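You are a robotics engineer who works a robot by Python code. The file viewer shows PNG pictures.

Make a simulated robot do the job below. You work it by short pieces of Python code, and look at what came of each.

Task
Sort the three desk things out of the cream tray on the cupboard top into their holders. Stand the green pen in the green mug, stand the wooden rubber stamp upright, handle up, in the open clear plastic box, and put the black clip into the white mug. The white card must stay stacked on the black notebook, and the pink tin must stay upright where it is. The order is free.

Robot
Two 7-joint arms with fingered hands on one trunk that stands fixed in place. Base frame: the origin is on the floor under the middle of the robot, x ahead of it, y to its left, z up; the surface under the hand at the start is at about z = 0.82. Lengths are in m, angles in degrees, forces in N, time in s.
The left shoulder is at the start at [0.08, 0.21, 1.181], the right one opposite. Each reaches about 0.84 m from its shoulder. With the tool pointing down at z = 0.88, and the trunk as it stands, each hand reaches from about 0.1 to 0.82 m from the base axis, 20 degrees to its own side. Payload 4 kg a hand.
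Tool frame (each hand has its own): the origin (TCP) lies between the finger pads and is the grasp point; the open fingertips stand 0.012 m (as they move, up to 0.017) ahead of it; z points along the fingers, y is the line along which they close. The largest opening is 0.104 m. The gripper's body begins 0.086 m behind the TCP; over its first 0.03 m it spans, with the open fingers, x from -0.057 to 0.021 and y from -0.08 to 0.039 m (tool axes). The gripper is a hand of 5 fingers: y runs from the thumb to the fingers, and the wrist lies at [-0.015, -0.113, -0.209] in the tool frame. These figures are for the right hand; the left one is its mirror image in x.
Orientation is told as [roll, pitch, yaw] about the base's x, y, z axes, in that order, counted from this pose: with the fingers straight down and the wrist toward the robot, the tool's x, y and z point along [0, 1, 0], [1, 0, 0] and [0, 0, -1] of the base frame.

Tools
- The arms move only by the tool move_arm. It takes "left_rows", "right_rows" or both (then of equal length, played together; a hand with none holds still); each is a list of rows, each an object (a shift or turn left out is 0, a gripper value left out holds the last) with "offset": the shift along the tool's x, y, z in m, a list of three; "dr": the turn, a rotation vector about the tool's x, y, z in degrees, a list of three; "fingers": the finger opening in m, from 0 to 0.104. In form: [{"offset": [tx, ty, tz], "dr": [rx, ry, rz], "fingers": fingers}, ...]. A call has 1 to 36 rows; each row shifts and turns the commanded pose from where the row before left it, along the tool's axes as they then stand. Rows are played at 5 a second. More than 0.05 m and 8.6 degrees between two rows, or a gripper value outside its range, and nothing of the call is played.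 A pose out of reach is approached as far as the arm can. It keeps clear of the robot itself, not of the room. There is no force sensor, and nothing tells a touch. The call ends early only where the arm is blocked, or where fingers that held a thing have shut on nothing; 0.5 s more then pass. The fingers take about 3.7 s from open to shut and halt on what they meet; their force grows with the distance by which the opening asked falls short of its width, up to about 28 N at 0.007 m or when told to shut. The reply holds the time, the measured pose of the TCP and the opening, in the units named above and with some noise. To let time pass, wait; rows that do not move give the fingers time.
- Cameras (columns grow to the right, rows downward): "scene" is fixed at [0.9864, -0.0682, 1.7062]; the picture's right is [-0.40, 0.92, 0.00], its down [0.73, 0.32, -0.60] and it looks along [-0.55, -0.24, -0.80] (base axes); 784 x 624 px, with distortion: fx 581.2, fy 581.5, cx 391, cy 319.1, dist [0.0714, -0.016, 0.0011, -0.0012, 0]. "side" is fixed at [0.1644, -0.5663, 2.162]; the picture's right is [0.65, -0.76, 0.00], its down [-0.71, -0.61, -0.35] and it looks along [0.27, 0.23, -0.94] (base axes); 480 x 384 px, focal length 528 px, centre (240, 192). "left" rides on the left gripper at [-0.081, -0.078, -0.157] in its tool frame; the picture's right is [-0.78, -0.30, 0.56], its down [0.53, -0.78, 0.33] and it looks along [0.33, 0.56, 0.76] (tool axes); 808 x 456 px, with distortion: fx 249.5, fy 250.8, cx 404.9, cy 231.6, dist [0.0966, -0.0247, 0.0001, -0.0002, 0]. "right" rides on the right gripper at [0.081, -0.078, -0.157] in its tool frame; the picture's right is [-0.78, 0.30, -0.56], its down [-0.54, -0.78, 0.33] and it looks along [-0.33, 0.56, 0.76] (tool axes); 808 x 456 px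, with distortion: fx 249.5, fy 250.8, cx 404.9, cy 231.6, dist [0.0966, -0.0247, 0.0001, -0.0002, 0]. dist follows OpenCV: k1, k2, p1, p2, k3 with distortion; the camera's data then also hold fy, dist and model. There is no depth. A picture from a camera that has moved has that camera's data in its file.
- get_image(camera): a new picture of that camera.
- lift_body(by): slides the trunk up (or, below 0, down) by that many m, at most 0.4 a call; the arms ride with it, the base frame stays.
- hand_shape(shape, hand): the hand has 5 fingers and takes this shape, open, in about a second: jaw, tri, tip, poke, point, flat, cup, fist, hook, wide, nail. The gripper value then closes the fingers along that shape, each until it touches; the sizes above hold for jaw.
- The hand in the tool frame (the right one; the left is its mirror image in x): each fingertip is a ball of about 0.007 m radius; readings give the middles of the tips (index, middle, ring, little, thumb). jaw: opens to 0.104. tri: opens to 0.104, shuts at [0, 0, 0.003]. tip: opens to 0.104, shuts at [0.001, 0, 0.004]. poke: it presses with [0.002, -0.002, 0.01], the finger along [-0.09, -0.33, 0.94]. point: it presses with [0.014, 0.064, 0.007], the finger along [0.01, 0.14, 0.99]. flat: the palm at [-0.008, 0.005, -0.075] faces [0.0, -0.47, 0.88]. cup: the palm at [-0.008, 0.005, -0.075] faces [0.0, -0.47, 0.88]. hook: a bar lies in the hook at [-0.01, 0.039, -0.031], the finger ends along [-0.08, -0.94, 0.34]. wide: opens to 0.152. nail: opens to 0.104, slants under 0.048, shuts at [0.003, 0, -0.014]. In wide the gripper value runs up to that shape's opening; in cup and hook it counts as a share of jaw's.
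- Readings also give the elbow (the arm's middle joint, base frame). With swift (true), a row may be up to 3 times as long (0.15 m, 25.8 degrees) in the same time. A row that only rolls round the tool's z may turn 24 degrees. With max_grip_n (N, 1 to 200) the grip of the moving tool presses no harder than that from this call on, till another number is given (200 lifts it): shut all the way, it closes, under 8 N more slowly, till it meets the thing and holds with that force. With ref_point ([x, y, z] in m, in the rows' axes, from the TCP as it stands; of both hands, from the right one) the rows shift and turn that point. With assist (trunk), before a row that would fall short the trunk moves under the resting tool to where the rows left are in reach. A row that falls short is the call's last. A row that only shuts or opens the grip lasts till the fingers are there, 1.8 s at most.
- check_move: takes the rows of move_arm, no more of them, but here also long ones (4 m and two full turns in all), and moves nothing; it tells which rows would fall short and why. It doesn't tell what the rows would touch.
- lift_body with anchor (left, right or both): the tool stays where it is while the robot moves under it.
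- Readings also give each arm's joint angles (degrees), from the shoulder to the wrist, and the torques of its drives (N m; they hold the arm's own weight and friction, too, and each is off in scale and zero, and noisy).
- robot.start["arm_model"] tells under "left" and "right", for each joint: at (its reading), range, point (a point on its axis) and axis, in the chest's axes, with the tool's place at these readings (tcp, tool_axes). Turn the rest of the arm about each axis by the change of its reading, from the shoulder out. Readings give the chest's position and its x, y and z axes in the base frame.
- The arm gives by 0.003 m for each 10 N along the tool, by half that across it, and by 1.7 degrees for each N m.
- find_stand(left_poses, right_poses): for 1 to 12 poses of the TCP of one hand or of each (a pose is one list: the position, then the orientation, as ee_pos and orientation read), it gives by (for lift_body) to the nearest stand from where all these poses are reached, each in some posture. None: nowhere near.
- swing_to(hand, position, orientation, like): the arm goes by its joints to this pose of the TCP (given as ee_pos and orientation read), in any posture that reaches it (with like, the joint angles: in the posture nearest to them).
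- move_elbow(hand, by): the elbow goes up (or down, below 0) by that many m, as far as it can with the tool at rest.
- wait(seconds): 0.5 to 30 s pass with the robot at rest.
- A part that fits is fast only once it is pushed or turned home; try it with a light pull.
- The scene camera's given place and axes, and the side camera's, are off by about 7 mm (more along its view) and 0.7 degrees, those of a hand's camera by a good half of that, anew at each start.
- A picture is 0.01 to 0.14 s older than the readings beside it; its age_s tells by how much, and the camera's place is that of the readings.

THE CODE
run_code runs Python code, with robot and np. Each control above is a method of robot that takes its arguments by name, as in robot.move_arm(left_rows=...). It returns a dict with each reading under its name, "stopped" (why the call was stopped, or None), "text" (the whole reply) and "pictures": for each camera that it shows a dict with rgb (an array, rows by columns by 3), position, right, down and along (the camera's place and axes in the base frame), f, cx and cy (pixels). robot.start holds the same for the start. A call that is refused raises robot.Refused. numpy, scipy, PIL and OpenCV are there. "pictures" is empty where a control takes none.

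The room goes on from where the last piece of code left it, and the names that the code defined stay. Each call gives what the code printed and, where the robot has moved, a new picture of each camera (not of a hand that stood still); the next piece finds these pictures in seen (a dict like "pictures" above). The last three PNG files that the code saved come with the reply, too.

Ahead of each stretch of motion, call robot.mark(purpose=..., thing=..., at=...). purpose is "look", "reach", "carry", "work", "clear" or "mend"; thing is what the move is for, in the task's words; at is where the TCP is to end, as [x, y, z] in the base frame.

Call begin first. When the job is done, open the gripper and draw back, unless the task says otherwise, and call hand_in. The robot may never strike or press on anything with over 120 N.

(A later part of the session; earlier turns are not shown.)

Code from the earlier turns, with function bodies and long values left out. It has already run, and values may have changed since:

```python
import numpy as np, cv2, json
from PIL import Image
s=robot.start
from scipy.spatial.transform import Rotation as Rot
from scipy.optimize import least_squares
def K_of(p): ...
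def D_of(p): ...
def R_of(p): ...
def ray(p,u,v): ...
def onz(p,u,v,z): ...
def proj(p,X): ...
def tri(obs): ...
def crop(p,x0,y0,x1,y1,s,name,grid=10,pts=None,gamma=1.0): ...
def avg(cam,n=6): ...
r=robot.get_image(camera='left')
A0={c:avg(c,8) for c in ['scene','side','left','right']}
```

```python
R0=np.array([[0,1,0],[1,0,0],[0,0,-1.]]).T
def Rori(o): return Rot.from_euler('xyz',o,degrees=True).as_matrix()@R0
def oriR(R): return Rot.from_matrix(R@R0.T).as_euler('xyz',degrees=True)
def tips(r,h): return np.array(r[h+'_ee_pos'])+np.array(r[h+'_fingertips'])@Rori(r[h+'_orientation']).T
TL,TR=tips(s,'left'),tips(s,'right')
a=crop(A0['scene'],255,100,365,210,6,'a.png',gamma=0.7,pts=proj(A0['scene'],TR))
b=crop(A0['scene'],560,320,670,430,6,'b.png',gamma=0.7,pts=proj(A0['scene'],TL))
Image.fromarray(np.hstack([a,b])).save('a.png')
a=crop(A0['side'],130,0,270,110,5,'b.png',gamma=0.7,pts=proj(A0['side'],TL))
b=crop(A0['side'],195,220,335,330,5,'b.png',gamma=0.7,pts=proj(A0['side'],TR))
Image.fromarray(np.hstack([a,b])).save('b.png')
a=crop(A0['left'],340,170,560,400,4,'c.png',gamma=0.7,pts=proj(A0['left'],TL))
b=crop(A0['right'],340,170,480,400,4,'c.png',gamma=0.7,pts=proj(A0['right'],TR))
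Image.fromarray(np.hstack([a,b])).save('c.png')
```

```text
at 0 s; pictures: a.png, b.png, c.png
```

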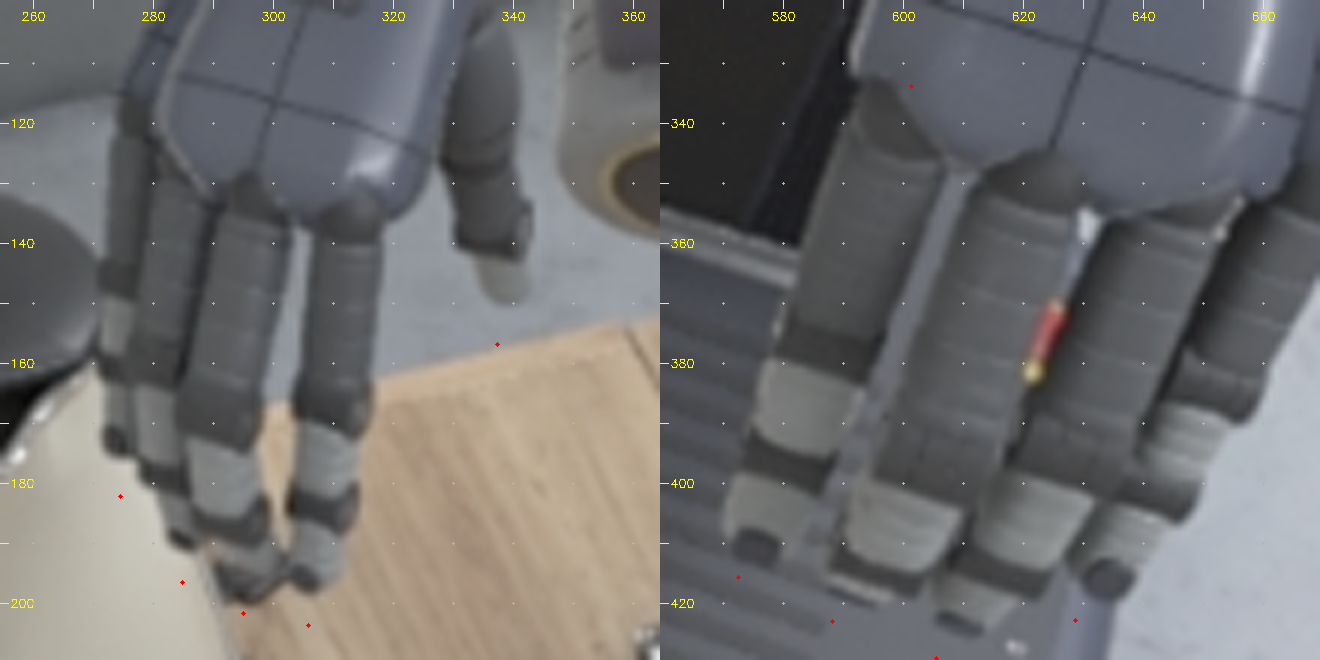

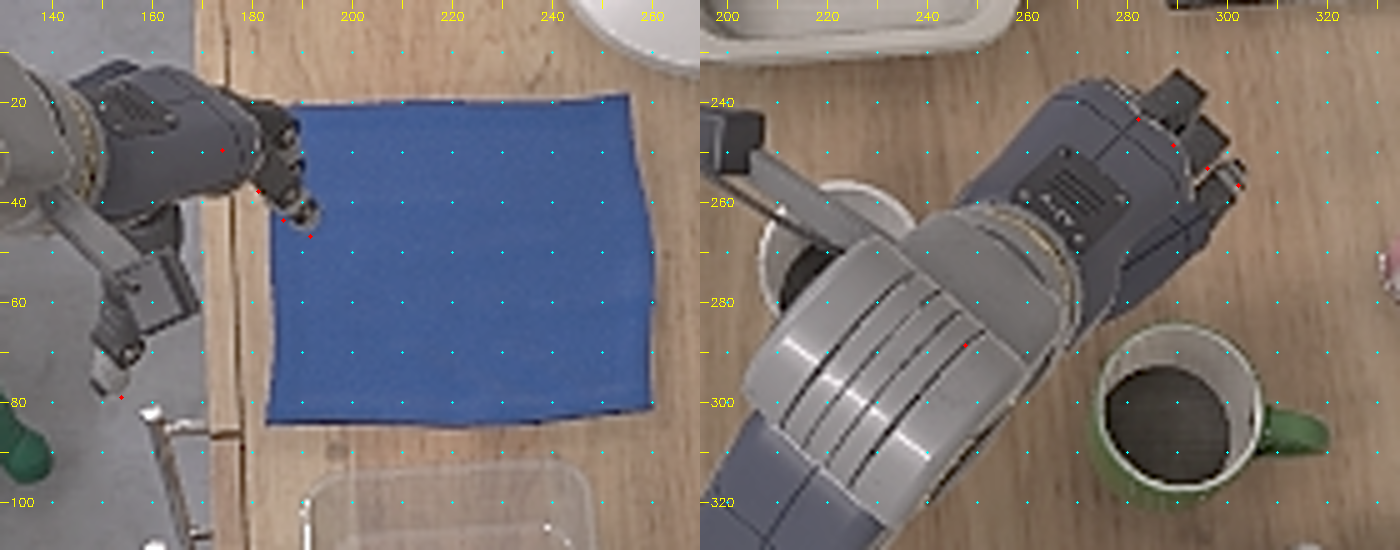

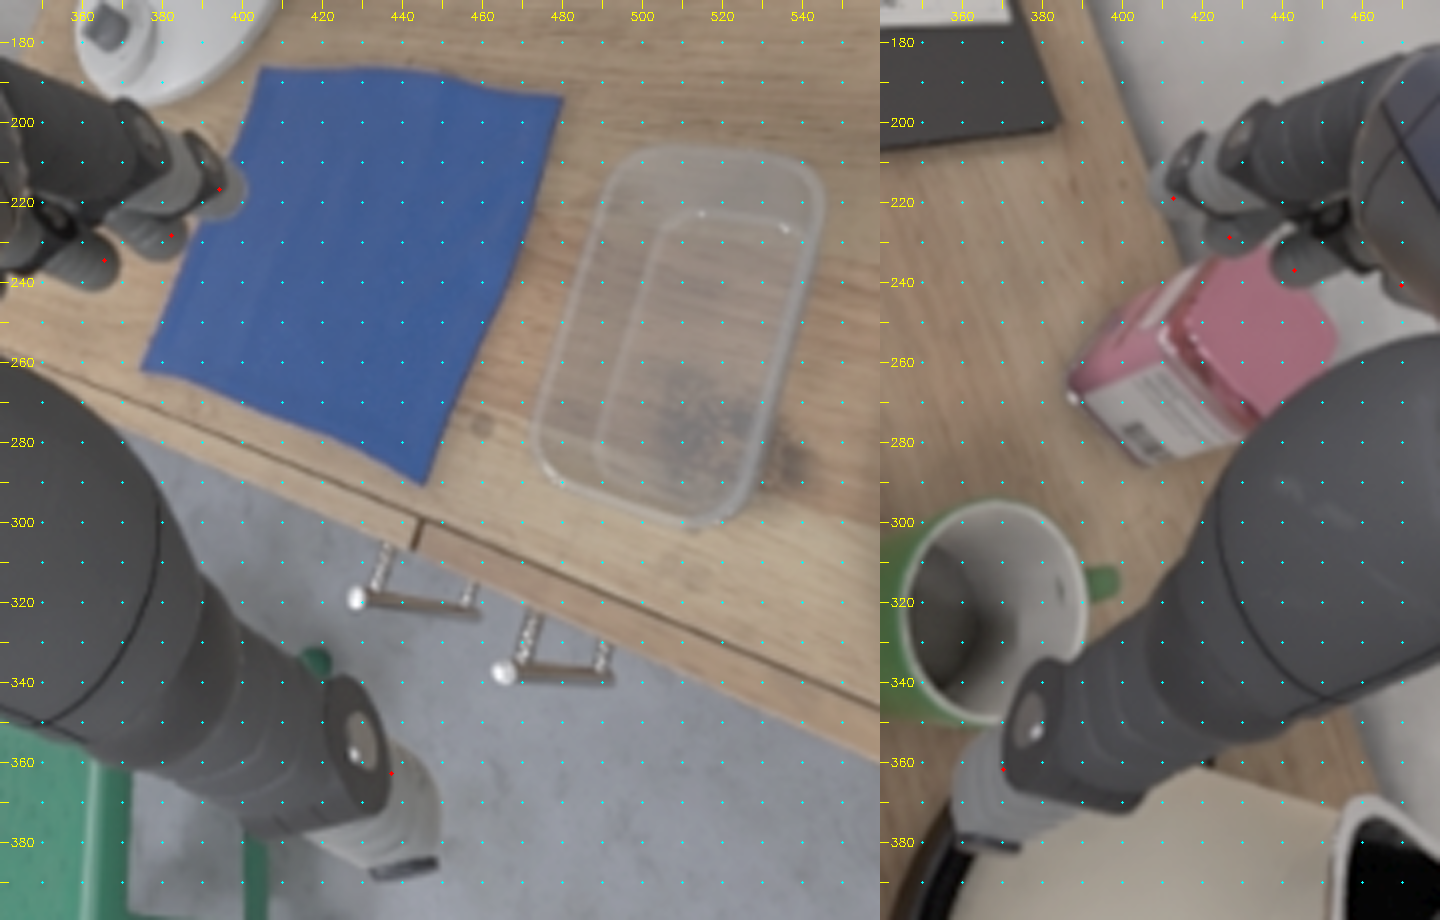

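```python
pts={
'C1':dict(scene=(325.3,409.0),right=(318.3,177),left=(781.8,178.5),side=(288.3,196.4)),
'C2':dict(scene=(339.3,450),right=(306.8,141.8),left=(686,176.5),side=(285.2,169.7)),
'C3':dict(scene=(259.7,479.5),right=(362.3,145.2),left=(704.3,96.2),side=(332.2,166.3)),
'C4':dict(scene=(248.3,435.7),right=(372.7,175.3),left=(793.3,87.5),side=(335.6,193.2)),
'pgb':dict(scene=(424.0,401.2),right=(209.5,154.3),left=(700.5,295),side=(226.7,185.2)),
'pring':dict(scene=(441.3,395.3),right=(182,154),left=(696,320.3)),
'pbs':dict(scene=(406,407.7),right=(235,155),left=(705,269.5),side=(239.5,184.6)),
'pend':dict(scene=(467,385.7),right=(131.5,151.3),left=(689.5,362.5),side=(196.8,187)),
'knob':dict(scene=(463,410),right=(160,86.5),left=(626,299.5),side=(211,155.5)),
'K1':dict(side=(182.8,84.5),left=(445.5,291),scene=(589.5,573)),
'K2':dict(side=(260.3,81),left=(480.5,193.5),right=(240.5,15.5)),
'K3':dict(side=(255.3,18.3),left=(404.5,186)),
'H1':dict(side=(159.7,82.3),left=(428.5,319),scene=(638,595)),
'H2':dict(side=(160.5,109.5),left=(465.5,337.5),scene=(600,532)),
'gm':dict(side=(290.5,301),right=(368,322.3),scene=(290.5,252.3)),
'wm':dict(right=(230.5,311),scene=(383.3,259.5),side=(222.5,272)),
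}
known=[('scene',TR[4],(338,146),2),('scene',TR[0],(307,193),2),('scene',TL[0],(577,404),2.5),('scene',TL[3],(634,412),2.5),
('side',TL[4],(151.5,75.5),1.5),('side',TL[0],(190.5,43),1.5),
('left',TL[0],(394.5,217),2),('left',TL[1],(380,227),2),('left',TL[2],(363,235),2),('left',TL[4],(438,368),5),
('right',TR[0],(413.5,215.5),2),('right',TR[1],(427,227),2),('right',TR[2],(443.5,234),2),('right',TR[4],(369,362),5)]
cams=['scene','side','left','right']
def corr(p,x):
    q=dict(p);R=R_of(p);q['position']=np.array(p['position'])+R@x[:3];R2=R@Rot.from_rotvec(x[3:6]).as_matrix()
    q['right'],q['down'],q['along']=R2.T; return q
names=list(pts)
X0=np.array([tri([(A0[c],*uv) for c,uv in pts[n].items()])[0] for n in names])
def res(x):
    C={c:corr(A0[c],x[6*i:6*i+6]) for i,c in enumerate(cams)};X=x[24:].reshape(-1,3);r=[]
    for i,c in enumerate(cams):
        k=1 if i<2 else .6
        r+=list(x[6*i:6*i+3]/(np.array([.005,.005,.008])*k))+list(x[6*i+3:6*i+6]/(np.radians(.5)*k))
    for n,P in zip(names,X):
        sg=0.35 if n[0]=='C' else 0.7 if n[0] in 'pK' else 1.2
        for c,uv in pts[n].items(): r+=list((proj(C[c],P)[0]-uv)/sg)
    for c,P,uv,sg in known: r+=list((proj(C[c],P)[0]-uv)/sg)
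    r+=list((X[:4,2]-X[:4,2].mean())/0.0004)+list((X[4:8,2]-X[4:8,2].mean())/0.0007)
    return np.array(r)
sol=least_squares(res,np.r_[np.zeros(24),X0.ravel()],x_scale=0.01)
print(sol.cost,len(sol.fun))
cov=np.linalg.inv(sol.jac.T@sol.jac);sd=np.sqrt(np.diag(cov))
CX={c:sol.x[6*i:6*i+6] for i,c in enumerate(cams)}
for c in cams: print(c,CX[c][:3],np.degrees(CX[c][3:]))
B={c:corr(A0[c],CX[c]) for c in cams}
PX=dict(zip(names,sol.x[24:].reshape(-1,3)))
for n,e in zip(names,sd[24:].reshape(-1,3)): print(n,PX[n],e,{c:np.round(proj(B[c],PX[n])[0]-uv,1).tolist() for c,uv in pts[n].items()})
for c,P,uv,sg in known: print(c,proj(B[c],P)[0]-uv)
```

```text
16.640788865287657 170
scene [-0.0029  0.0051  0.0058] [-0.5646  0.01    0.2516]
side [0.0015 0.0008 0.0049] [-0.3175  0.0532 -0.198 ]
left [0.001  0.0006 0.0087] [ 0.0719 -0.2562  0.0794]
right [0.0002 0.0015 0.0035] [-0.2289  0.1026 -0.0154]
C1 [ 0.6117 -0.3566  0.8314] [0.0014 0.0012 0.0025] {'scene': [-0.1, 0.0], 'right': [0.3, -0.2], 'left': [0.0, 0.1], 'side': [-0.3, 0.0]}
C2 [ 0.6668 -0.3021  0.8315] [0.0015 0.0011 0.0025] {'scene': [0.3, -0.1], 'right': [0.3, 0.3], 'left': [-0.1, -0.2], 'side': [-0.1, -0.0]}
C3 [ 0.7579 -0.3929  0.8316] [0.0018 0.0014 0.0025] {'scene': [-0.2, 0.0], 'right': [-0.2, 0.2], 'left': [-0.1, 0.0], 'side': [-0.2, 0.0]}
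C4 [ 0.7027 -0.4476  0.8314] [0.0017 0.0015 0.0025] {'scene': [0.1, 0.1], 'right': [-0.1, -0.2], 'left': [0.1, 0.0], 'side': [0.2, -0.2]}
pgb [ 0.531 -0.212  0.828] [0.0013 0.0011 0.0026] {'scene': [-0.2, -0.0], 'right': [-0.2, -0.0], 'left': [-0.1, 0.2], 'side': [0.7, 0.1]}
pring [ 0.5087 -0.1897  0.8277] [0.0013 0.0011 0.0026] {'scene': [-0.5, -0.1], 'right': [-0.2, -0.5], 'left': [0.1, 0.1]}
pbs [ 0.5543 -0.2353  0.828 ] [0.0014 0.0011 0.0026] {'scene': [-0.3, -0.1], 'right': [-0.0, 0.1], 'left': [-0.1, 0.2], 'side': [0.1, -0.2]}
pend [ 0.4733 -0.1544  0.8282] [0.0013 0.0011 0.0026] {'scene': [0.4, 0.0], 'right': [-0.3, 0.4], 'left': [-0.0, -0.5], 'side': [0.4, 0.4]}
knob [ 0.5503 -0.1406  0.8842] [0.0014 0.0012 0.0029] {'scene': [0.4, 0.1], 'right': [-0.3, 0.0], 'left': [0.1, -0.5], 'side': [0.4, 0.5]}
K1 [0.6853 0.097  0.821 ] [0.0017 0.0018 0.0034] {'side': [-0.3, -0.3], 'left': [-0.6, 0.6], 'scene': [-0.8, 0.1]}
K2 [ 0.8396 -0.0692  0.8225] [0.0033 0.0018 0.0045] {'side': [-0.2, 0.4], 'left': [-0.2, 0.0], 'right': [0.2, -0.1]}
K3 [1.0016 0.0856 0.8224] [0.0079 0.0043 0.0096] {'side': [-0.0, -0.1], 'left': [0.1, 0.0]}
H1 [0.6666 0.1781 0.7682] [0.0022 0.0026 0.0051] {'side': [0.7, 0.1], 'left': [0.7, -0.3], 'scene': [0.7, -0.1]}
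H2 [0.6004 0.1121 0.7682] [0.0021 0.0024 0.0051] {'side': [0.6, 0.1], 'left': [0.8, -0.4], 'scene': [0.9, -0.1]}
gm [ 0.3856 -0.5368  0.9121] [0.0018 0.0023 0.0038] {'side': [-0.2, 0.2], 'right': [0.2, -0.1], 'scene': [0.2, 0.1]}
wm [ 0.3326 -0.3723  0.9118] [0.0016 0.0015 0.004 ] {'right': [0.4, -0.3], 'scene': [0.9, -0.1], 'side': [0.0, 0.7]}
scene [-0.1151  0.5099]
scene [-0.6454  0.8198]
scene [0.1072 0.984 ]
scene [-0.0776 -0.2182]
side [ 1.1124 -0.7489]
side [ 0.1786 -0.4732]
left [-0.5609 -1.024 ]
left [1.442  0.9322]
left [ 1.0204 -0.4881]
left [1.0852 2.3123]
right [-1.0904  0.7862]
right [-0.375  -0.7843]
right [-0.4926  0.4919]
right [-0.0049 -1.0111]
at 0 s; pictures: none, as the robot has not moved
```

```python
U=np.array([1,-1,0])/2**.5; V=np.array([1,1,0])/2**.5; Z=np.array([0,0,1.])
TB=np.array([U,V,Z]).T
def t2b(q): return np.array(q,float)@TB.T
def b2t(p): return np.array(p,float)@TB
for n in names: print(n,b2t(PX[n]))
def ortho(p,z,u0,u1,v0,v1,res=0.0005,gamma=0.7,g=0.02):
    us=np.arange(u0,u1,res);vs=np.arange(v1,v0,-res);uu,vv=np.meshgrid(us,vs)
    X=t2b(np.c_[uu.ravel(),vv.ravel(),np.full(uu.size,z)])
    c=(X-p['position'])@R_of(p);x=c[:,0]/c[:,2];y=c[:,1]/c[:,2];k=D_of(p);r2=np.minimum(x*x+y*y,3.8)
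    f=1+k[0]*r2+k[1]*r2*r2
    xd=x*f+2*k[2]*x*y+k[3]*(r2+2*x*x);yd=y*f+k[2]*(r2+2*y*y)+2*k[3]*x*y
    mx=(xd*p['f']+p['cx']).reshape(uu.shape).astype(np.float32);my=(yd*p.get('fy',p['f'])+p['cy']).reshape(uu.shape).astype(np.float32)
    im=cv2.remap(p['rgb'],mx,my,cv2.INTER_CUBIC);im=(255*(im/255.)**gamma).astype(np.uint8)
    for a in np.arange(np.ceil(u0/g)*g,u1,g):
        X=int(round((a-u0)/res));cv2.putText(im,'%d'%round(a*1000),(X-12,12),0,.35,(255,255,0),1)
        for b in np.arange(np.ceil(v0/g)*g,v1,g):
            Y=int(round((v1-b)/res));cv2.circle(im,(X,Y),1,(0,255,255),-1)
    for b in np.arange(np.ceil(v0/g)*g,v1,g): cv2.putText(im,'%d'%round(b*1000),(0,int(round((v1-b)/res))+4),0,.35,(255,255,0),1)
    return im
def sv(ims,n): Image.fromarray(np.hstack(ims)).save(n)
sv([ortho(B[c],0.865,0.40,0.63,0.08,0.50) for c in ['scene','left','right']],'a.png')
sv([ortho(B[c],0.823,0.40,0.63,0.08,0.50) for c in ['scene','left','right']],'b.png')
sv([ortho(B[c],0.912,0.42,0.76,-0.2,0.05,0.0007) for c in ['scene','side','right']],'c.png')
```

```text
C1 [0.6846 0.1804 0.8314]
C2 [0.6851 0.2579 0.8315]
C3 [0.8138 0.2581 0.8316]
C4 [0.8134 0.1804 0.8314]
pgb [0.5253 0.2256 0.828 ]
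pring [0.4938 0.2255 0.8277]
pbs [0.5584 0.2256 0.828 ]
pend [0.4439 0.2255 0.8282]
knob [0.4885 0.2897 0.8842]
K1 [0.416  0.5532 0.821 ]
K2 [0.6426 0.5448 0.8225]
K3 [0.6477 0.7688 0.8224]
H1 [0.3454 0.5973 0.7682]
H2 [0.3453 0.5038 0.7682]
gm [ 0.6522 -0.1069  0.9121]
wm [ 0.4984 -0.0281  0.9118]
at 0 s; pictures: a.png, b.png, c.png
```

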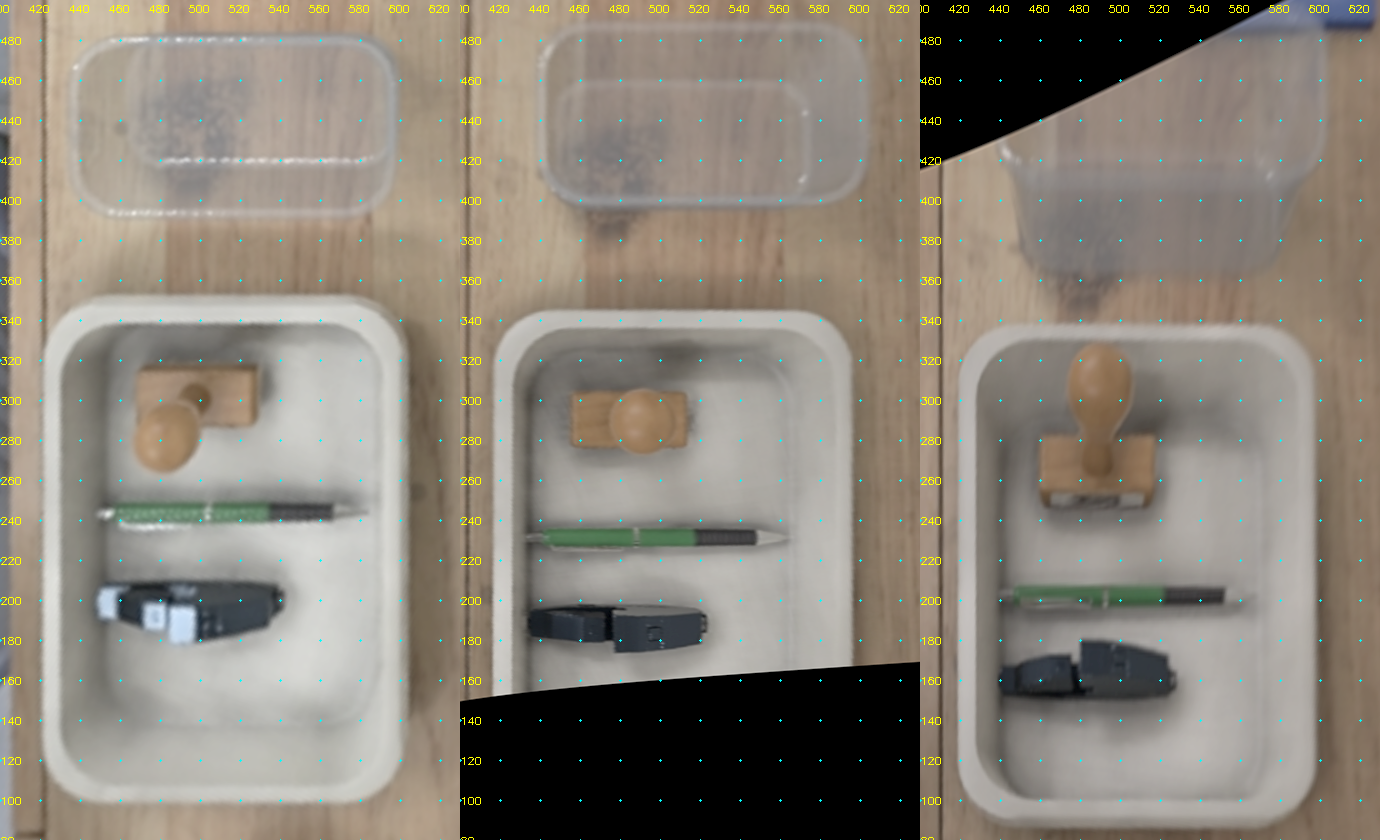

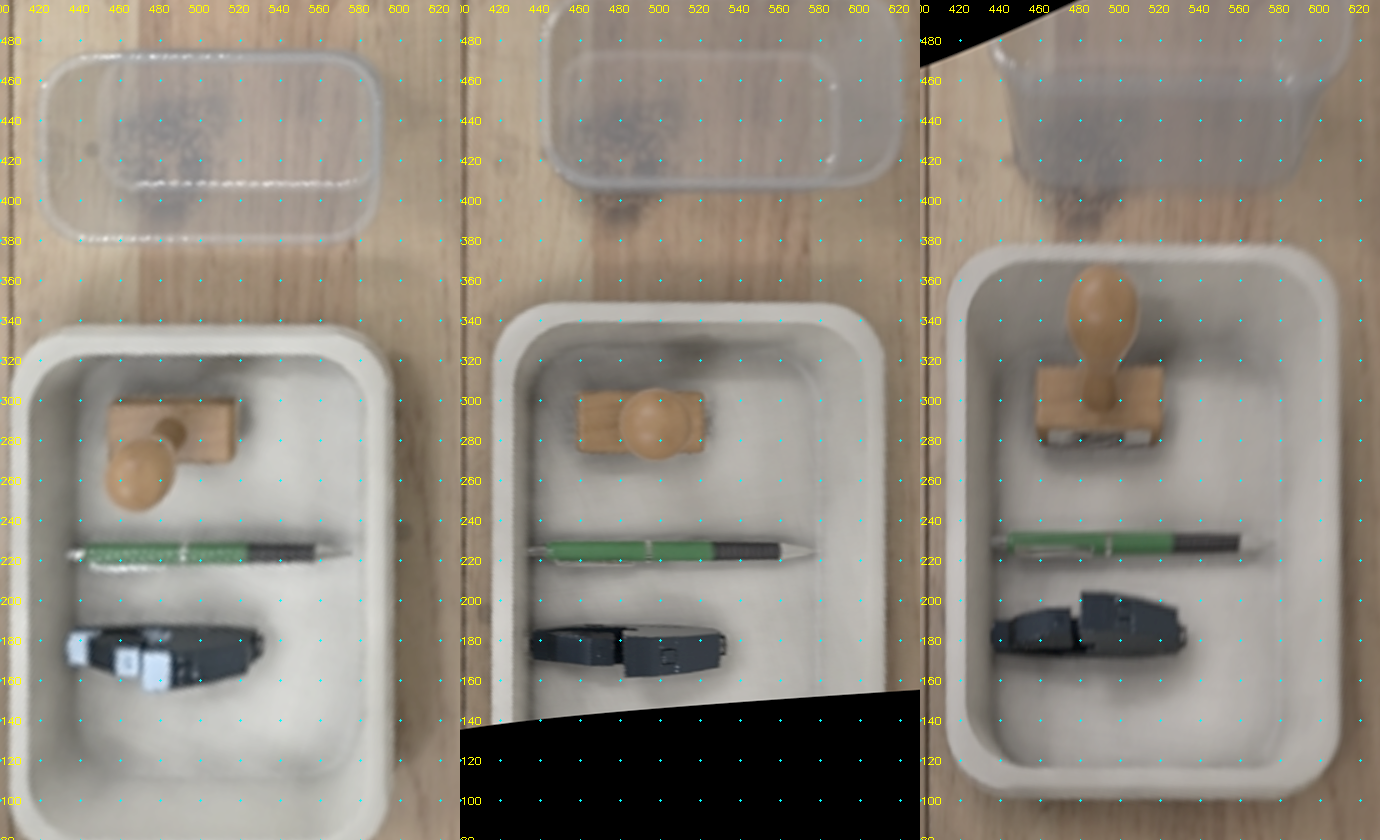

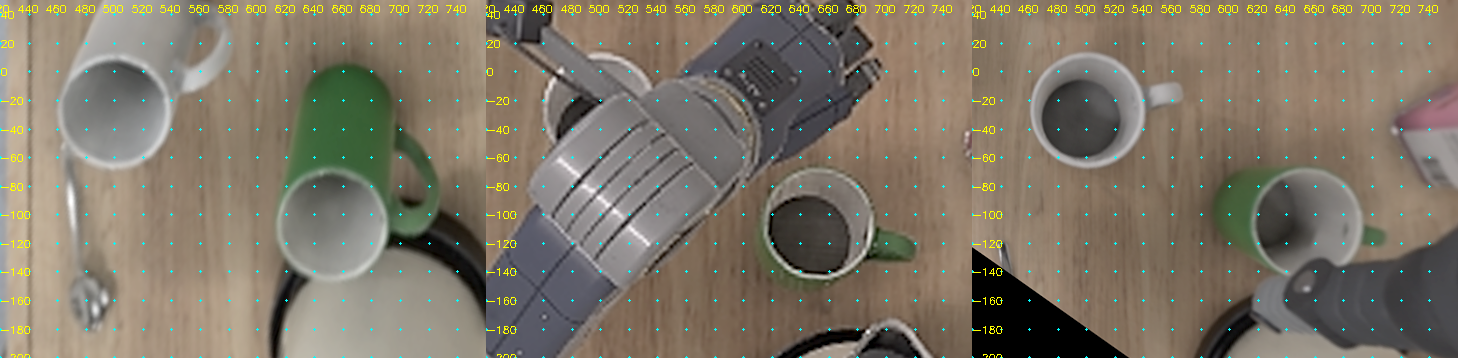

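```python
def T(**kw):
    X,e=tri([(B[c],*uv) for c,uv in kw.items()]); return b2t(X),e
print('clip top corner +v',T(scene=(439.5,368.5),right=(173,167.8),left=(752.5,347.5)))
print('clip top corner -v',T(scene=(436,359.7),right=(175,177),left=(782.5,355)))
print('clip nose +v',T(scene=(414,381.5),right=(216.5,173.3),left=(756.3,304.8)))
print('clip nose -v',T(scene=(411,373),right=(219.5,182.5),left=(780.5,310.5)))
print('clip tail -v',T(scene=(458.5,359.5),right=(131.5,186.5),left=(763,394.5)))
print('clip tail +v',T(scene=(461.5,366),right=(129,177.5),left=(743,388)))
print('clip hump -v',T(scene=(439,362.5),right=(171,180.5),left=(772.5,357.5)))
print('clip hump +v',T(scene=(441.5,369.3),right=(169.3,173),left=(754.5,352.5)))
print('stamp c',T(scene=(440,422.3),right=(194,119.5),left=(643.5,285.5)))
print('stamp c',T(scene=(480,423.5),right=(133,98),left=(605,321)))
print('kettle knob',T(scene=(239,146),right=(503,441),side=(323,363)))
print('kettle spout',T(scene=(250,178),right=(460,371),side=(316,331)))
print('tin top',T(scene=(205,297),side=(357,267),right=(434,253)))
print('sock',T(scene=(196,471),side=(366,133),right=(412,98)))
AM=s['arm_model']
def fk(h,q,chest=None,full=False):
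    m=AM[h];R=np.eye(3);t=np.zeros(3);P=[]
    for i in range(7):
        p=np.array(m['point'][i]);a=np.array(m['axis'][i]);a=a/np.linalg.norm(a)
        P.append(R@p+t)
        Ri=Rot.from_rotvec(a*np.radians(q[i]-m['at'][i])).as_matrix()
        t=t+R@(p-Ri@p);R=R@Ri
    cp=np.array(s['chest position']) if chest is None else chest; CA=np.array(s['chest axes']).T
    pos=cp+CA@(R@np.array(m['tcp'])+t);RR=CA@R@np.array(m['tool_axes']).T
    if full: return pos,RR,cp+np.array(P)@CA.T
    return pos,RR
def ik(h,pos,R,q0,chest=None,w=1e-5):
    rg=np.array(AM[h]['range']);q0=np.clip(q0,rg[:,0]+.1,rg[:,1]-.1)
    def f(q):
        p,RR=fk(h,q,chest);return np.r_[p-pos,0.2*Rot.from_matrix(RR@R.T).as_rotvec(),w*(q-q0)]
    so=least_squares(f,q0,bounds=(rg[:,0],rg[:,1]),x_scale=10,max_nfev=60)
    return so.x,np.linalg.norm(so.fun[:6])
print(fk('right',s['right_joint angles'],full=True))
print('shoulders',b2t([.08,-.21,1.18]),b2t([.08,.21,1.18]),b2t(s['left_ee_pos']),b2t(s['right_ee_pos']))
```

```text
clip top corner +v (array([0.4798, 0.1885, 0.8496]), [0.0012, 0.0007, 0.0015])
clip top corner -v (array([0.4796, 0.1717, 0.8544]), [0.0011, 0.0007, 0.0014])
clip nose +v (array([0.527 , 0.1875, 0.8354]), [0.0009, 0.0007, 0.001])
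clip nose -v (array([0.5264, 0.1712, 0.8372]), [0.0004, 0.0004, 0.0007])
clip tail -v (array([0.4365, 0.1729, 0.8305]), [0.0005, 0.0005, 0.0001])
clip tail +v (array([0.4364, 0.1863, 0.8293]), [0.0002, 0.0003, 0.0004])
clip hump -v (array([0.4748, 0.1734, 0.8433]), [0.0001, 0.0002, 0.0001])
clip hump +v (array([0.4752, 0.1856, 0.841 ]), [0.0007, 0.0004, 0.0009])
stamp c (array([0.5187, 0.2761, 0.8409]), [0.0009, 0.001, 0.001])
stamp c (array([0.4591, 0.3028, 0.8399]), [0.0013, 0.0002, 0.0013])
kettle knob (array([ 0.6874, -0.2513,  1.0547]), [0.0037, 0.0025, 0.0022])
kettle spout (array([ 0.6859, -0.1865,  1.0321]), [0.0015, 0.0027, 0.0023])
tin top (array([ 0.8154, -0.0418,  0.9306]), [0.0004, 0.0003, 0.0007])
sock (array([0.8771, 0.2809, 0.9715]), [0.0018, 0.0036, 0.0027])
(array([ 0.3701, -0.456 ,  1.1254]), array([[-0.0008,  1.    ,  0.0011],
       [ 1.    ,  0.0008, -0.0008],
       [-0.0008,  0.0011, -1.    ]]), array([[ 0.0802, -0.2112,  1.2508],
       [ 0.0801, -0.2112,  1.1808],
       [ 0.0961, -0.2946,  1.1512],
       [ 0.1232, -0.4854,  1.0654],
       [ 0.1621, -0.4679,  1.1536],
       [ 0.2564, -0.4709,  1.3345],
       [ 0.2986, -0.4709,  1.2787]]))
shoulders [ 0.2051 -0.0919  1.18  ] [-0.0919  0.2051  1.18  ] [0.419  0.4115 1.1611] [ 0.5875 -0.059   1.1223]
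at 0 s; pictures: none, as the robot has not moved
```

```python
def Rg(ysign,tilt):
    # closing axis along ysign*v; tilt>0: fingers point toward +u
    y=ysign*V; z=-Z*np.cos(np.radians(tilt))+U*np.sin(np.radians(tilt)); return np.array([np.cross(y,z),y,z]).T
def Rz(a): return Rot.from_euler('z',a,degrees=True).as_matrix()
seeds={'right':[[30,70,-30,90,40,-60,0],[30,70,-60,90,-60,60,90],[60,40,-20,110,90,-60,-90],[0,60,-70,100,0,-60,60]],'left':[[-19,80,-12,67,-3,-80,23],[-20,60,-50,70,60,-40,-60],[-20,60,-50,70,-60,-40,90]]}
def best(h,pos,R,dz=0):
    ch=np.array(s['chest position'])+[0,0,dz];rg=np.array(AM[h]['range']);o=[]
    for q0 in seeds[h]:
        q,e=ik(h,pos,R,np.array(q0,float),ch)
        if e<0.002: o.append((np.min(np.minimum(q-rg[:,0],rg[:,1]-q)),q))
    return max(o,key=lambda a:a[0]) if o else None
import time;t0=time.time()
for h in ['right','left']:
  for ys in [1,-1]:
    for tilt in [-45,-20,0,20,45]:
        b=best(h,t2b([0.49,0.21,0.835]),Rg(ys,tilt))
        print(h,ys,tilt,None if b is None else (round(b[0]),np.round(b[1])))
print(time.time()-t0)
```

```text
right 1 -45 (31, array([ 50.,  61., -83.,  51., -61.,  79., 141.]))
right 1 -20 (27, array([ 46.,  38., -46.,  77.,  65., -88., -34.]))
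right 1 0 (42, array([ 60.,  40., -70.,  94.,  56., -73., -28.]))
right 1 20 (41, array([ 54.,  18., -58., 106.,  24., -74., -41.]))
right 1 45 (35, array([ 40.,  -6., -45., 112.,  -5., -52., -58.]))
right -1 -45 None
right -1 -20 (0, array([ -24.,   71.,   80.,   37.,  -94., -115.,  113.]))
right -1 0 (7, array([  15.,   82., -107.,   55.,  -90.,  108.,   -4.]))
right -1 20 (11, array([  11.,   84., -116.,   64.,  -95.,  104.,   16.]))
right -1 45 (9, array([   1.,   82., -126.,   66., -102.,  106.,   39.]))
left 1 -45 None
left 1 -20 None
left 1 0 (10, array([-54.,  71., -20.,  12., -16., -92., 105.]))
left 1 20 (26, array([-55.,  49.,  -4.,  49., -37., -89., 108.]))
left 1 45 (39, array([-46.,  33., -23.,  65., -40., -76., 131.]))
left -1 -45 None
left -1 -20 None
left -1 0 None
left -1 20 (35, array([-13.,  72., -82.,  37., -67.,  63.,  75.]))
left -1 45 (58, array([  3.,  63., -89.,  61., -68.,  37.,  62.]))
2.813535690307617
at 0 s; pictures: none, as the robot has not moved
```

```python
WM=np.array([0.499,-0.028,0.912]);GM=np.array([0.652,-0.107,0.912])
for h in ['right','left']:
 for nm,M in [('W',WM),('G',GM)]:
  for tilt in [65,45,-45]:
    for psi in [-90,-60,-30,0,30,60,90,135,180,-135]:
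        o=[]
        for dz in [0,0.15]:
            b=best(h,t2b(M+[0,0,.015]),Rz(psi)@Rg(1,tilt),dz)
            o.append(None if b is None else (round(b[0]),np.round(b[1]).astype(int).tolist()))
        if any(o): print(h,nm,tilt,psi,o)
```

```text
right W 65 -90 [(0, [11, 13, -23, 103, -73, -115, -3]), (0, [56, 17, -82, 81, -48, -115, 33])]
right W 65 -60 [(23, [29, -12, -37, 124, -72, -80, -14]), (46, [27, -20, -27, 99, -81, -65, 16])]
right W 65 -30 [(9, [74, -51, -32, 138, 14, -27, -116]), (26, [49, -40, -14, 109, 48, 0, -132])]
right W 65 0 [(12, [59, -29, 7, 135, -116, 68, 43]), (4, [53, -32, 7, 107, 81, -52, -168])]
right W 65 30 [(6, [67, -3, 11, 118, 77, -109, -143]), (16, [68, -10, 8, 94, -109, 99, 6])]
right W 65 60 [None, (0, [107, 71, -135, 75, -14, 64, -28])]
right W 65 90 [(0, [100, 54, -75, 76, 121, -115, -170]), (5, [94, 46, -82, 53, -72, 110, -16])]
right W 65 -135 [(0, [-23, 45, 53, 71, -108, -115, 14]), (1, [28, 70, -132, 48, -94, 114, -88])]
right W 45 -90 [(0, [14, 14, -19, 115, -59, -115, 1]), (21, [38, -1, -41, 98, -57, -94, 26])]
right W 45 -60 [(14, [40, -6, -39, 133, -46, -88, -20]), (35, [47, -25, -32, 112, -56, -51, -3])]
right W 45 -30 [(5, [58, -21, -24, 142, 1, -68, -70]), (29, [69, -37, -20, 118, 23, -35, -102])]
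right W 45 0 [(11, [69, -8, -6, 136, -132, 94, 75]), (33, [58, -23, 3, 114, 53, -68, -132])]
right W 45 30 [(1, [93, 11, -27, 119, -110, 114, 63]), (13, [59, -5, 9, 101, 57, -102, -149])]
right W 45 60 [(0, [103, 34, -52, 100, 93, -115, -130]), (0, [107, 19, -56, 84, -110, 111, 21])]
right W 45 90 [(1, [96, 59, -73, 83, -67, 114, 27]), (12, [95, 55, -93, 66, -72, 100, 4])]
right W 45 135 [(0, [70, 91, -113, 66, -46, 115, -21]), (0, [66, 64, -100, 48, -77, 115, -28])]
right W 45 180 [(5, [44, 104, -139, 68, -50, 110, -57]), (0, [48, 71, -114, 50, -87, 115, -55])]
right W 45 -135 [(0, [-24, 41, 46, 88, -93, -115, 17]), (13, [37, 81, -134, 72, -94, 101, -67])]
right W -45 -90 [(20, [65, -3, 7, 127, 52, -95, 7]), (42, [60, -15, 9, 105, 56, -71, -18])]
right W -45 -60 [(3, [80, 16, -11, 107, 66, -112, -6]), (18, [85, 5, -16, 88, -123, 97, 147])]
right W -45 -30 [(0, [87, 34, -37, 87, 83, -115, -18]), (7, [80, 23, -28, 69, 64, -108, -45])]
right W -45 0 [(17, [87, 73, -91, 70, -52, 98, 135]), (20, [81, 57, -93, 50, -65, 95, 118])]
right W -45 30 [(0, [70, 75, -91, 59, -57, 115, 118]), (6, [61, 60, -92, 37, -72, 109, 99])]
right W -45 60 [(0, [54, 89, -116, 58, -47, 115, 92]), (0, [48, 63, -99, 35, -79, 115, 82])]
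right W -45 90 [(0, [45, 94, -123, 67, 125, -115, -103]), (1, [41, 66, -111, 47, -83, 114, 71])]
right W -45 135 [(0, [42, 95, -120, 93, 99, -115, -116]), (13, [34, 76, -132, 75, -91, 102, 62])]
right W -45 180 [(13, [37, 105, -134, 123, -105, 100, 56]), (22, [28, -13, -29, 102, -62, -92, 150])]
right W -45 -135 [(5, [87, -42, -38, 142, -8, -52, 38]), (29, [48, -37, -9, 115, -20, -24, 76])]
right G 65 -90 [(17, [47, 28, -40, 88, -53, -98, -3]), (23, [59, 30, -69, 67, -42, -92, 28])]
right G 65 -60 [(37, [56, 7, -33, 110, -43, -62, -30]), (59, [45, -2, -18, 88, -65, -41, -2])]
right G 65 -30 [(29, [65, -2, -15, 118, 19, -48, -93]), (53, [26, -10, 20, 94, 39, -18, -112])]
right G 65 0 [(34, [73, 10, -2, 106, 61, -78, -131]), (24, [83, 2, -13, 84, -109, 65, 20])]
right G 65 30 [(16, [90, 30, -21, 82, 83, -99, -147]), (2, [105, 29, -51, 59, -86, 83, 7])]
right G 65 60 [(7, [93, 58, -56, 49, -66, 108, 9]), (10, [79, 56, -63, 14, -66, 105, -21])]
right G 65 -135 [(2, [37, 88, -136, 38, -102, 113, -119]), None]
right G 45 -90 [(17, [48, 29, -31, 97, -37, -98, -2]), (37, [54, 18, -38, 81, -42, -78, 17])]
right G 45 -60 [(34, [59, 17, -27, 113, -17, -77, -34]), (52, [55, 2, -20, 95, -26, -47, -26])]
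right G 45 -30 [(32, [70, 14, -18, 115, 23, -75, -76]), (50, [57, 0, -2, 97, 29, -48, -95])]
right G 45 0 [(25, [82, 24, -18, 102, 56, -90, -106]), (33, [74, 11, -8, 85, 54, -76, -131])]
right G 45 30 [(13, [90, 41, -30, 80, 79, -102, -127]), (21, [85, 30, -25, 63, 68, -94, -151])]
right G 45 60 [(9, [91, 67, -64, 52, -69, 106, 25]), (17, [83, 59, -71, 31, -72, 98, 2])]
right G 45 -135 [(11, [49, 98, -130, 60, -98, 104, -100]), (12, [42, 77, -135, 41, -102, 93, -98])]
right G -45 -90 [(26, [81, 28, -11, 91, 55, -88, 5]), (34, [73, 18, 0, 73, 54, -75, -19])]
right G -45 -60 [(16, [84, 46, -24, 63, 75, -99, -17]), (25, [77, 40, -14, 42, 65, -90, -41])]
right G -45 -30 [(12, [79, 73, -71, 28, -62, 103, 132]), None]
right G -45 135 [(7, [51, 96, -126, 71, -96, 108, 32]), (14, [43, 76, -133, 51, -102, 96, 33])]
right G -45 180 [(23, [32, 16, -7, 107, 132, 92, -70]), (39, [43, 5, -18, 88, -51, -73, 133])]
right G -45 -135 [(31, [66, 8, -11, 116, 8, -68, 53]), (47, [60, -4, -4, 96, 12, -37, 44])]
left W 65 -90 [(54, [-32, 45, -37, 56, 78, -41, 17]), (21, [-38, 49, -56, 23, -42, 34, 146])]
left W 65 -60 [(66, [-28, 39, -55, 76, 1, -33, 106]), (47, [-60, 26, -4, 50, 22, -7, 53])]
left W 65 -30 [(34, [-61, 35, -28, 70, -43, -60, 138]), (39, [-68, 32, -20, 43, 113, 45, -12])]
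left W 65 0 [(23, [-84, 52, -6, 38, 114, 83, -18]), None]
left W 45 -90 [(59, [-33, 52, -42, 61, 52, -50, 35]), (38, [-42, 44, -32, 40, 63, -34, 7])]
left W 45 -60 [(58, [-39, 45, -44, 74, 6, -57, 89]), (53, [-41, 38, -49, 55, -5, -34, 100])]
left W 45 -30 [(38, [-61, 46, -30, 65, -26, -77, 118]), (36, [-66, 40, -28, 45, -37, -58, 136])]
left W 45 0 [(22, [-77, 63, -23, 32, -35, -93, 147]), None]
left W -45 135 [(18, [-41, 76, -65, 20, -62, 77, 34]), None]
left W -45 180 [(65, [-30, 59, -61, 67, 57, -45, -68]), (47, [-44, 41, -36, 49, 54, -35, -98])]
left W -45 -135 [(49, [-47, 63, -65, 63, 7, -66, 3]), (42, [-54, 51, -63, 44, -9, -48, 15])]
at 0 s; pictures: none, as the robot has not moved
```

```python
robot.mark(purpose='reach',thing='wooden rubber stamp',at=[0.550,-0.141,0.885])
r=robot.hand_shape(shape='tri',hand='left'); print(r['text'])
```

```text
time: 0.9
left_ee_pos: [0.5867, -0.0051, 1.1615]
left_orientation: [0.0, 0.1, 0.1]
left_opening: 0.1017
left_shape: tri
left_fingertips: [[-0.0087, 0.0584, 0.0025], [0.0098, 0.0583, 0.0039], [0.0258, -0.0075, -0.0503], [0.0359, -0.0098, -0.0559], [-0.0003, -0.0588, 0.0014]]
left_joint angles: [-19.5, 81.0, -12.3, 67.0, -3.0, -113.7, 23.2]
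left_joint torques: [-0.81, 13.45, 0.93, 4.43, -0.33, 0.68, -0.09]
left_elbow: [0.3586, 0.1155, 1.1125]
right_ee_pos: [0.3737, -0.4575, 1.1224]
right_orientation: [0.1, 0.1, 0.0]
right_opening: 0.1036
right_shape: jaw
right_fingertips: [[0.0063, 0.0581, 0.0034], [-0.0112, 0.0596, 0.0047], [-0.028, 0.0596, 0.0005], [-0.043, 0.0573, -0.0194], [0.0002, -0.058, 0.0023]]
right_joint angles: [79.1, 70.8, -27.4, 101.2, 71.2, -115.4, -1.0]
right_joint torques: [0.2, 10.71, 3.37, 0.41, 0.05, 0.84, 0.16]
right_elbow: [0.1247, -0.4862, 1.0654]
trunk travel left (down, up): [-0.556, 0.284]
chest position: [0.0029, -0.0032, 1.1807]
chest axes: [[1.0, -0.0001, -0.0025], [0.0001, 1.0, 0.0017], [0.0025, -0.0017, 1.0]]
at 1 s; pictures: scene, side
```

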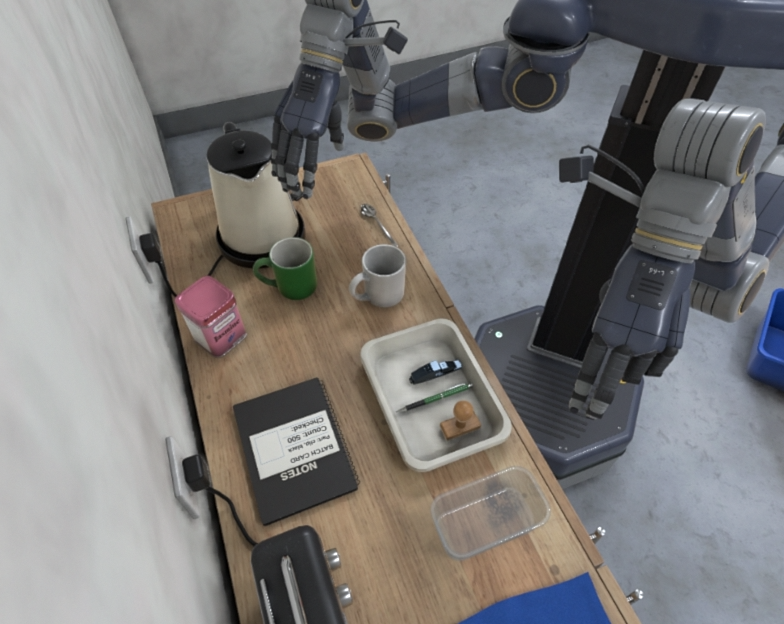

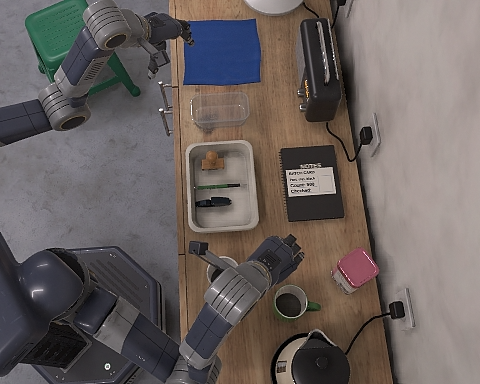

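```python
from scipy.spatial.transform import Slerp
from scipy.interpolate import PchipInterpolator
last=r
def pose(h,r=None):
    r=last if r is None else r
    return np.array(r[h+'_ee_pos']),Rori(r[h+'_orientation'])
def rows_from(p,R,poses):
    rows=[]
    for P,RR,f in poses:
        row={'offset':(R.T@(P-p)).tolist(),'dr':np.degrees(Rot.from_matrix(R.T@RR).as_rotvec()).tolist()}
        if f is not None: row['fingers']=float(f)
        rows.append(row);p,R=P,RR
    return rows
def line(p0,R0_,p1,R1,n,f=None,ease=True):
    sl=Slerp([0,1],Rot.from_matrix([R0_,R1]));o=[]
    for i in range(1,n+1):
        t=i/n
        if ease: t=0.35*t+0.65*t*t*(3-2*t)
        o.append((p0+(p1-p0)*t,sl(t).as_matrix(),f))
    return o
def spline(p0,R0_,keys):
    # keys: (row index, position(base), R, fingers from the key before on)
    ts=[0]+[k[0] for k in keys];P=np.array([b2t(p0)]+[b2t(k[1]) for k in keys])
    ip=PchipInterpolator(ts,P);sl=Slerp(ts,Rot.from_matrix([R0_]+[k[2] for k in keys]));o=[]
    for i in range(1,ts[-1]+1):
        f=[k[3] for k in keys if k[0]>=i][0]
        o.append((t2b(ip(i)),sl(i).as_matrix(),f))
    return o
def show(h,r):
    p,R=pose(h,r);print('t',r['time'],'stop',r['stopped'],h,'uvz',b2t(p),'ori',r[h+'_orientation'],'open',r[h+'_opening'],'\n q',r[h+'_joint angles'],'\n tq',r[h+'_joint torques'],'\n tips',r[h+'_fingertips'],'chest',r['chest position'],'elbow',b2t(r[h+'_elbow']))
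def play(h,poses,check=False,**kw):
    global last
    rows=rows_from(*pose(h),poses)
    print('rows',len(rows),'max step',round(max(np.linalg.norm(x['offset']) for x in rows),4),round(max(np.linalg.norm(x['dr']) for x in rows),2))
    if check:
        c=robot.check_move(**{h+'_rows':rows});print(c['text']);return c
    last=robot.move_arm(**{h+'_rows':rows},**kw);show(h,last)
    if last['stopped']: print(last['text'])
    return last
def look(c,n=5): return corr(avg(c,n),CX[c])
RS=Rori([0,0,-45]);KN=np.array([0.4885,0.2897,0.884])
ps=line(*pose('left'),t2b(KN+[0,0,0.05]),RS,11,0.062)
c=play('left',ps,check=True)
```

```text
rows 11 max step 0.0321 5.42
every row is in reach
left fingertips at the last pose, as now bent (base frame): [[0.585, -0.186, 0.932], [0.598, -0.175, 0.931], [0.562, -0.116, 0.985], [0.568, -0.107, 0.991], [0.508, -0.098, 0.933]]
at 1 s; pictures: scene, side
```

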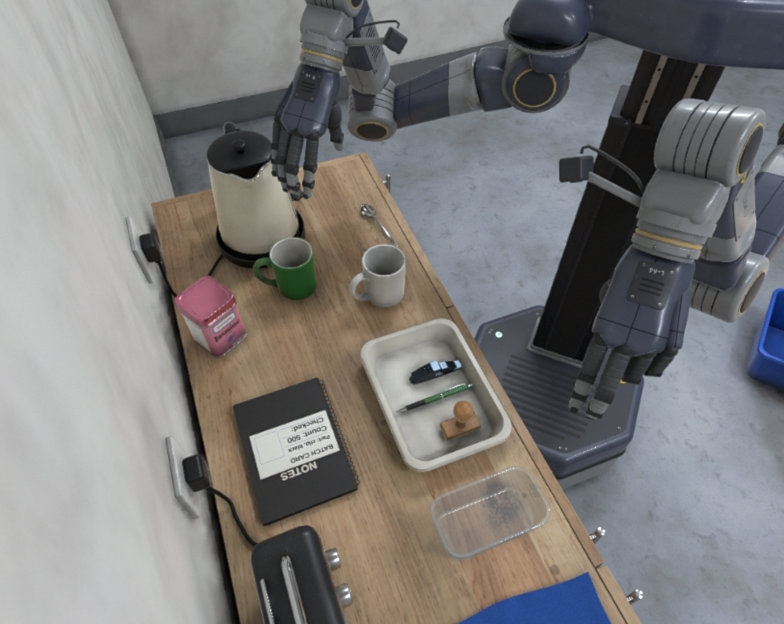

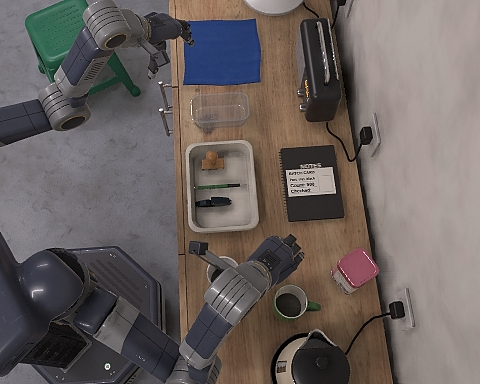

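```python
r=play('left',ps)
L1=look('left'); r1=r
crop(L1,330,170,808,456,2.5,'a.png',gamma=0.7,grid=20,pts=np.vstack([proj(L1,tips(r,'left')),proj(L1,[PX[n] for n in ['knob','pgb','pring','pbs','pend']])]))
```

```text
rows 11 max step 0.0321 5.42
t 4.2 stop None left uvz [0.4883 0.2907 0.9348] ori [0.0, 0.2, -45.0] open 0.0616 
 q [-24.8, 52.7, -14.7, 67.7, 16.2, -81.9, -4.2] 
 tq [-0.5, 12.41, 1.2, 6.7, 0.19, 0.65, -0.08] 
 tips [[-0.0094, 0.0374, 0.0043], [0.0093, 0.0384, 0.0039], [0.0247, -0.007, -0.0554], [0.0363, -0.0077, -0.061], [0.0, -0.0383, 0.003]] chest [0.0027, -0.0034, 1.1807] elbow [0.1201 0.2867 0.9855]
at 4 s; pictures: scene, left, side, a.png
```

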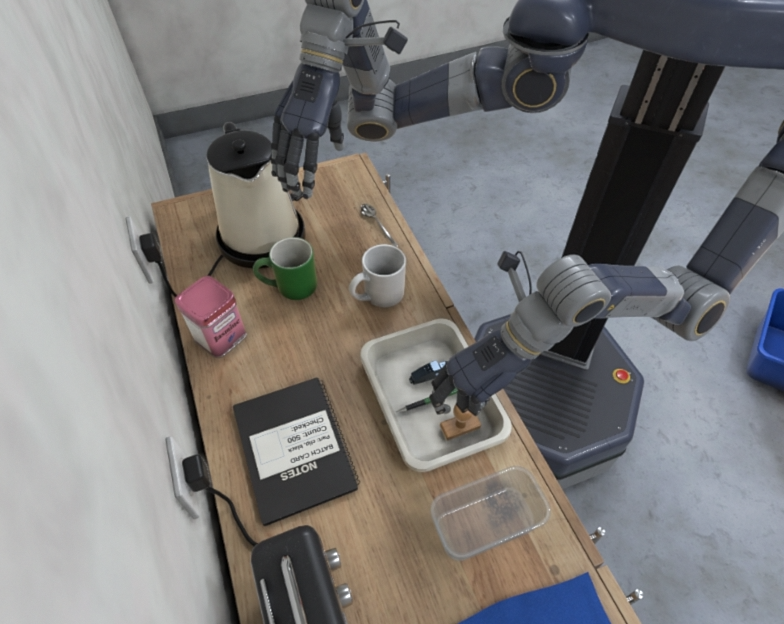

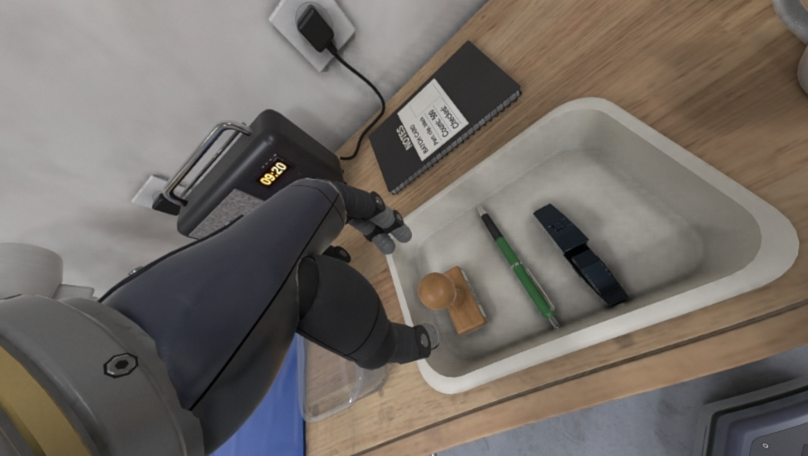

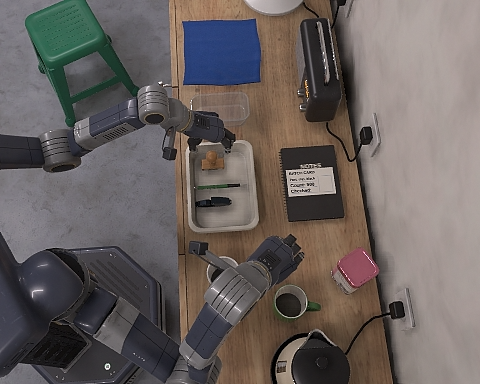

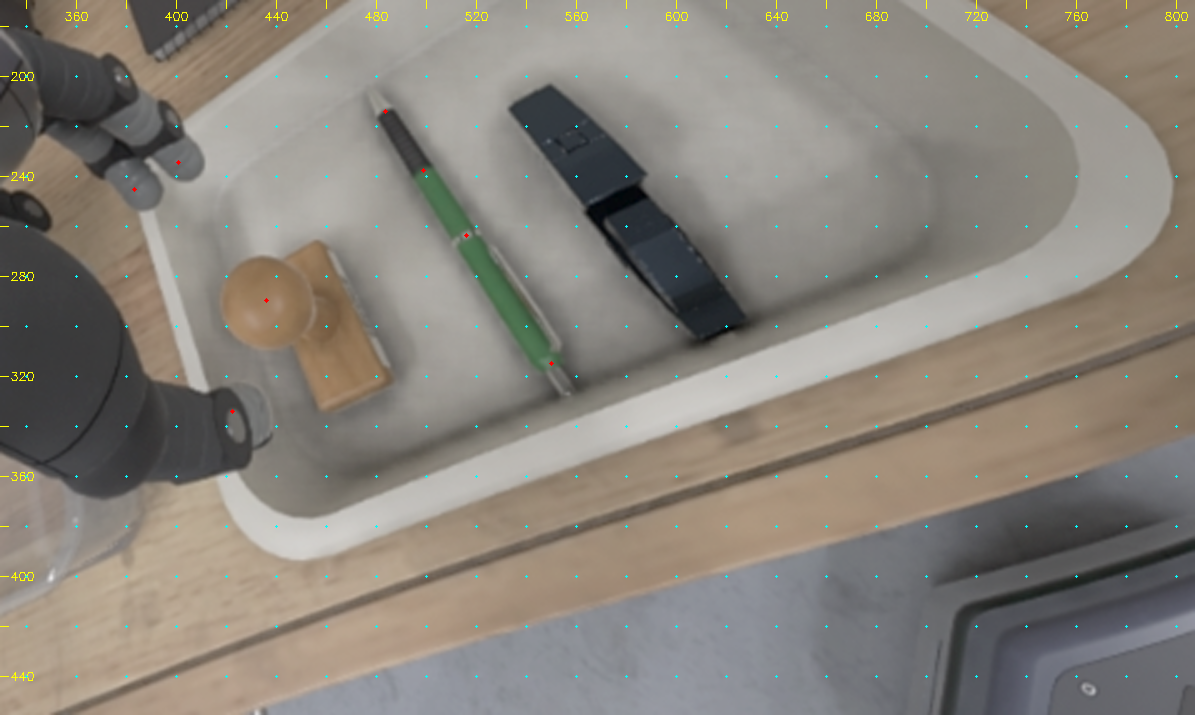

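```python
GS=np.array([0.4875,0.2897,0.8855])
ps=line(*pose('left'),t2b(GS),RS,5,0.050)
ps+=[(t2b(GS),RS,0.018)]
r=play('left',ps,max_grip_n=10)
L2=look('left')
crop(L2,330,190,560,390,4,'a.png',gamma=0.7,grid=20,pts=np.vstack([proj(L2,tips(r,'left')),proj(L2,[PX[n] for n in ['knob','pgb','pring','pbs','pend']])]))
```

```text
rows 6 max step 0.0129 0.05
t 6.9 stop None left uvz [0.4866 0.2891 0.8871] ori [0.2, -0.3, -45.0] open 0.0247 
 q [-24.5, 47.2, -15.3, 66.9, 15.2, -75.3, -5.2] 
 tq [-0.82, 12.59, 1.19, 7.57, 0.16, 0.78, -0.04] 
 tips [[-0.0077, 0.0186, 0.0043], [0.0095, 0.02, 0.0037], [0.0245, -0.0063, -0.0618], [0.0363, -0.0067, -0.0669], [-0.0003, -0.0199, 0.0027]] chest [0.0027, -0.0033, 1.1807] elbow [0.0977 0.2822 0.9624]
at 7 s; pictures: scene, left, side, a.png
```

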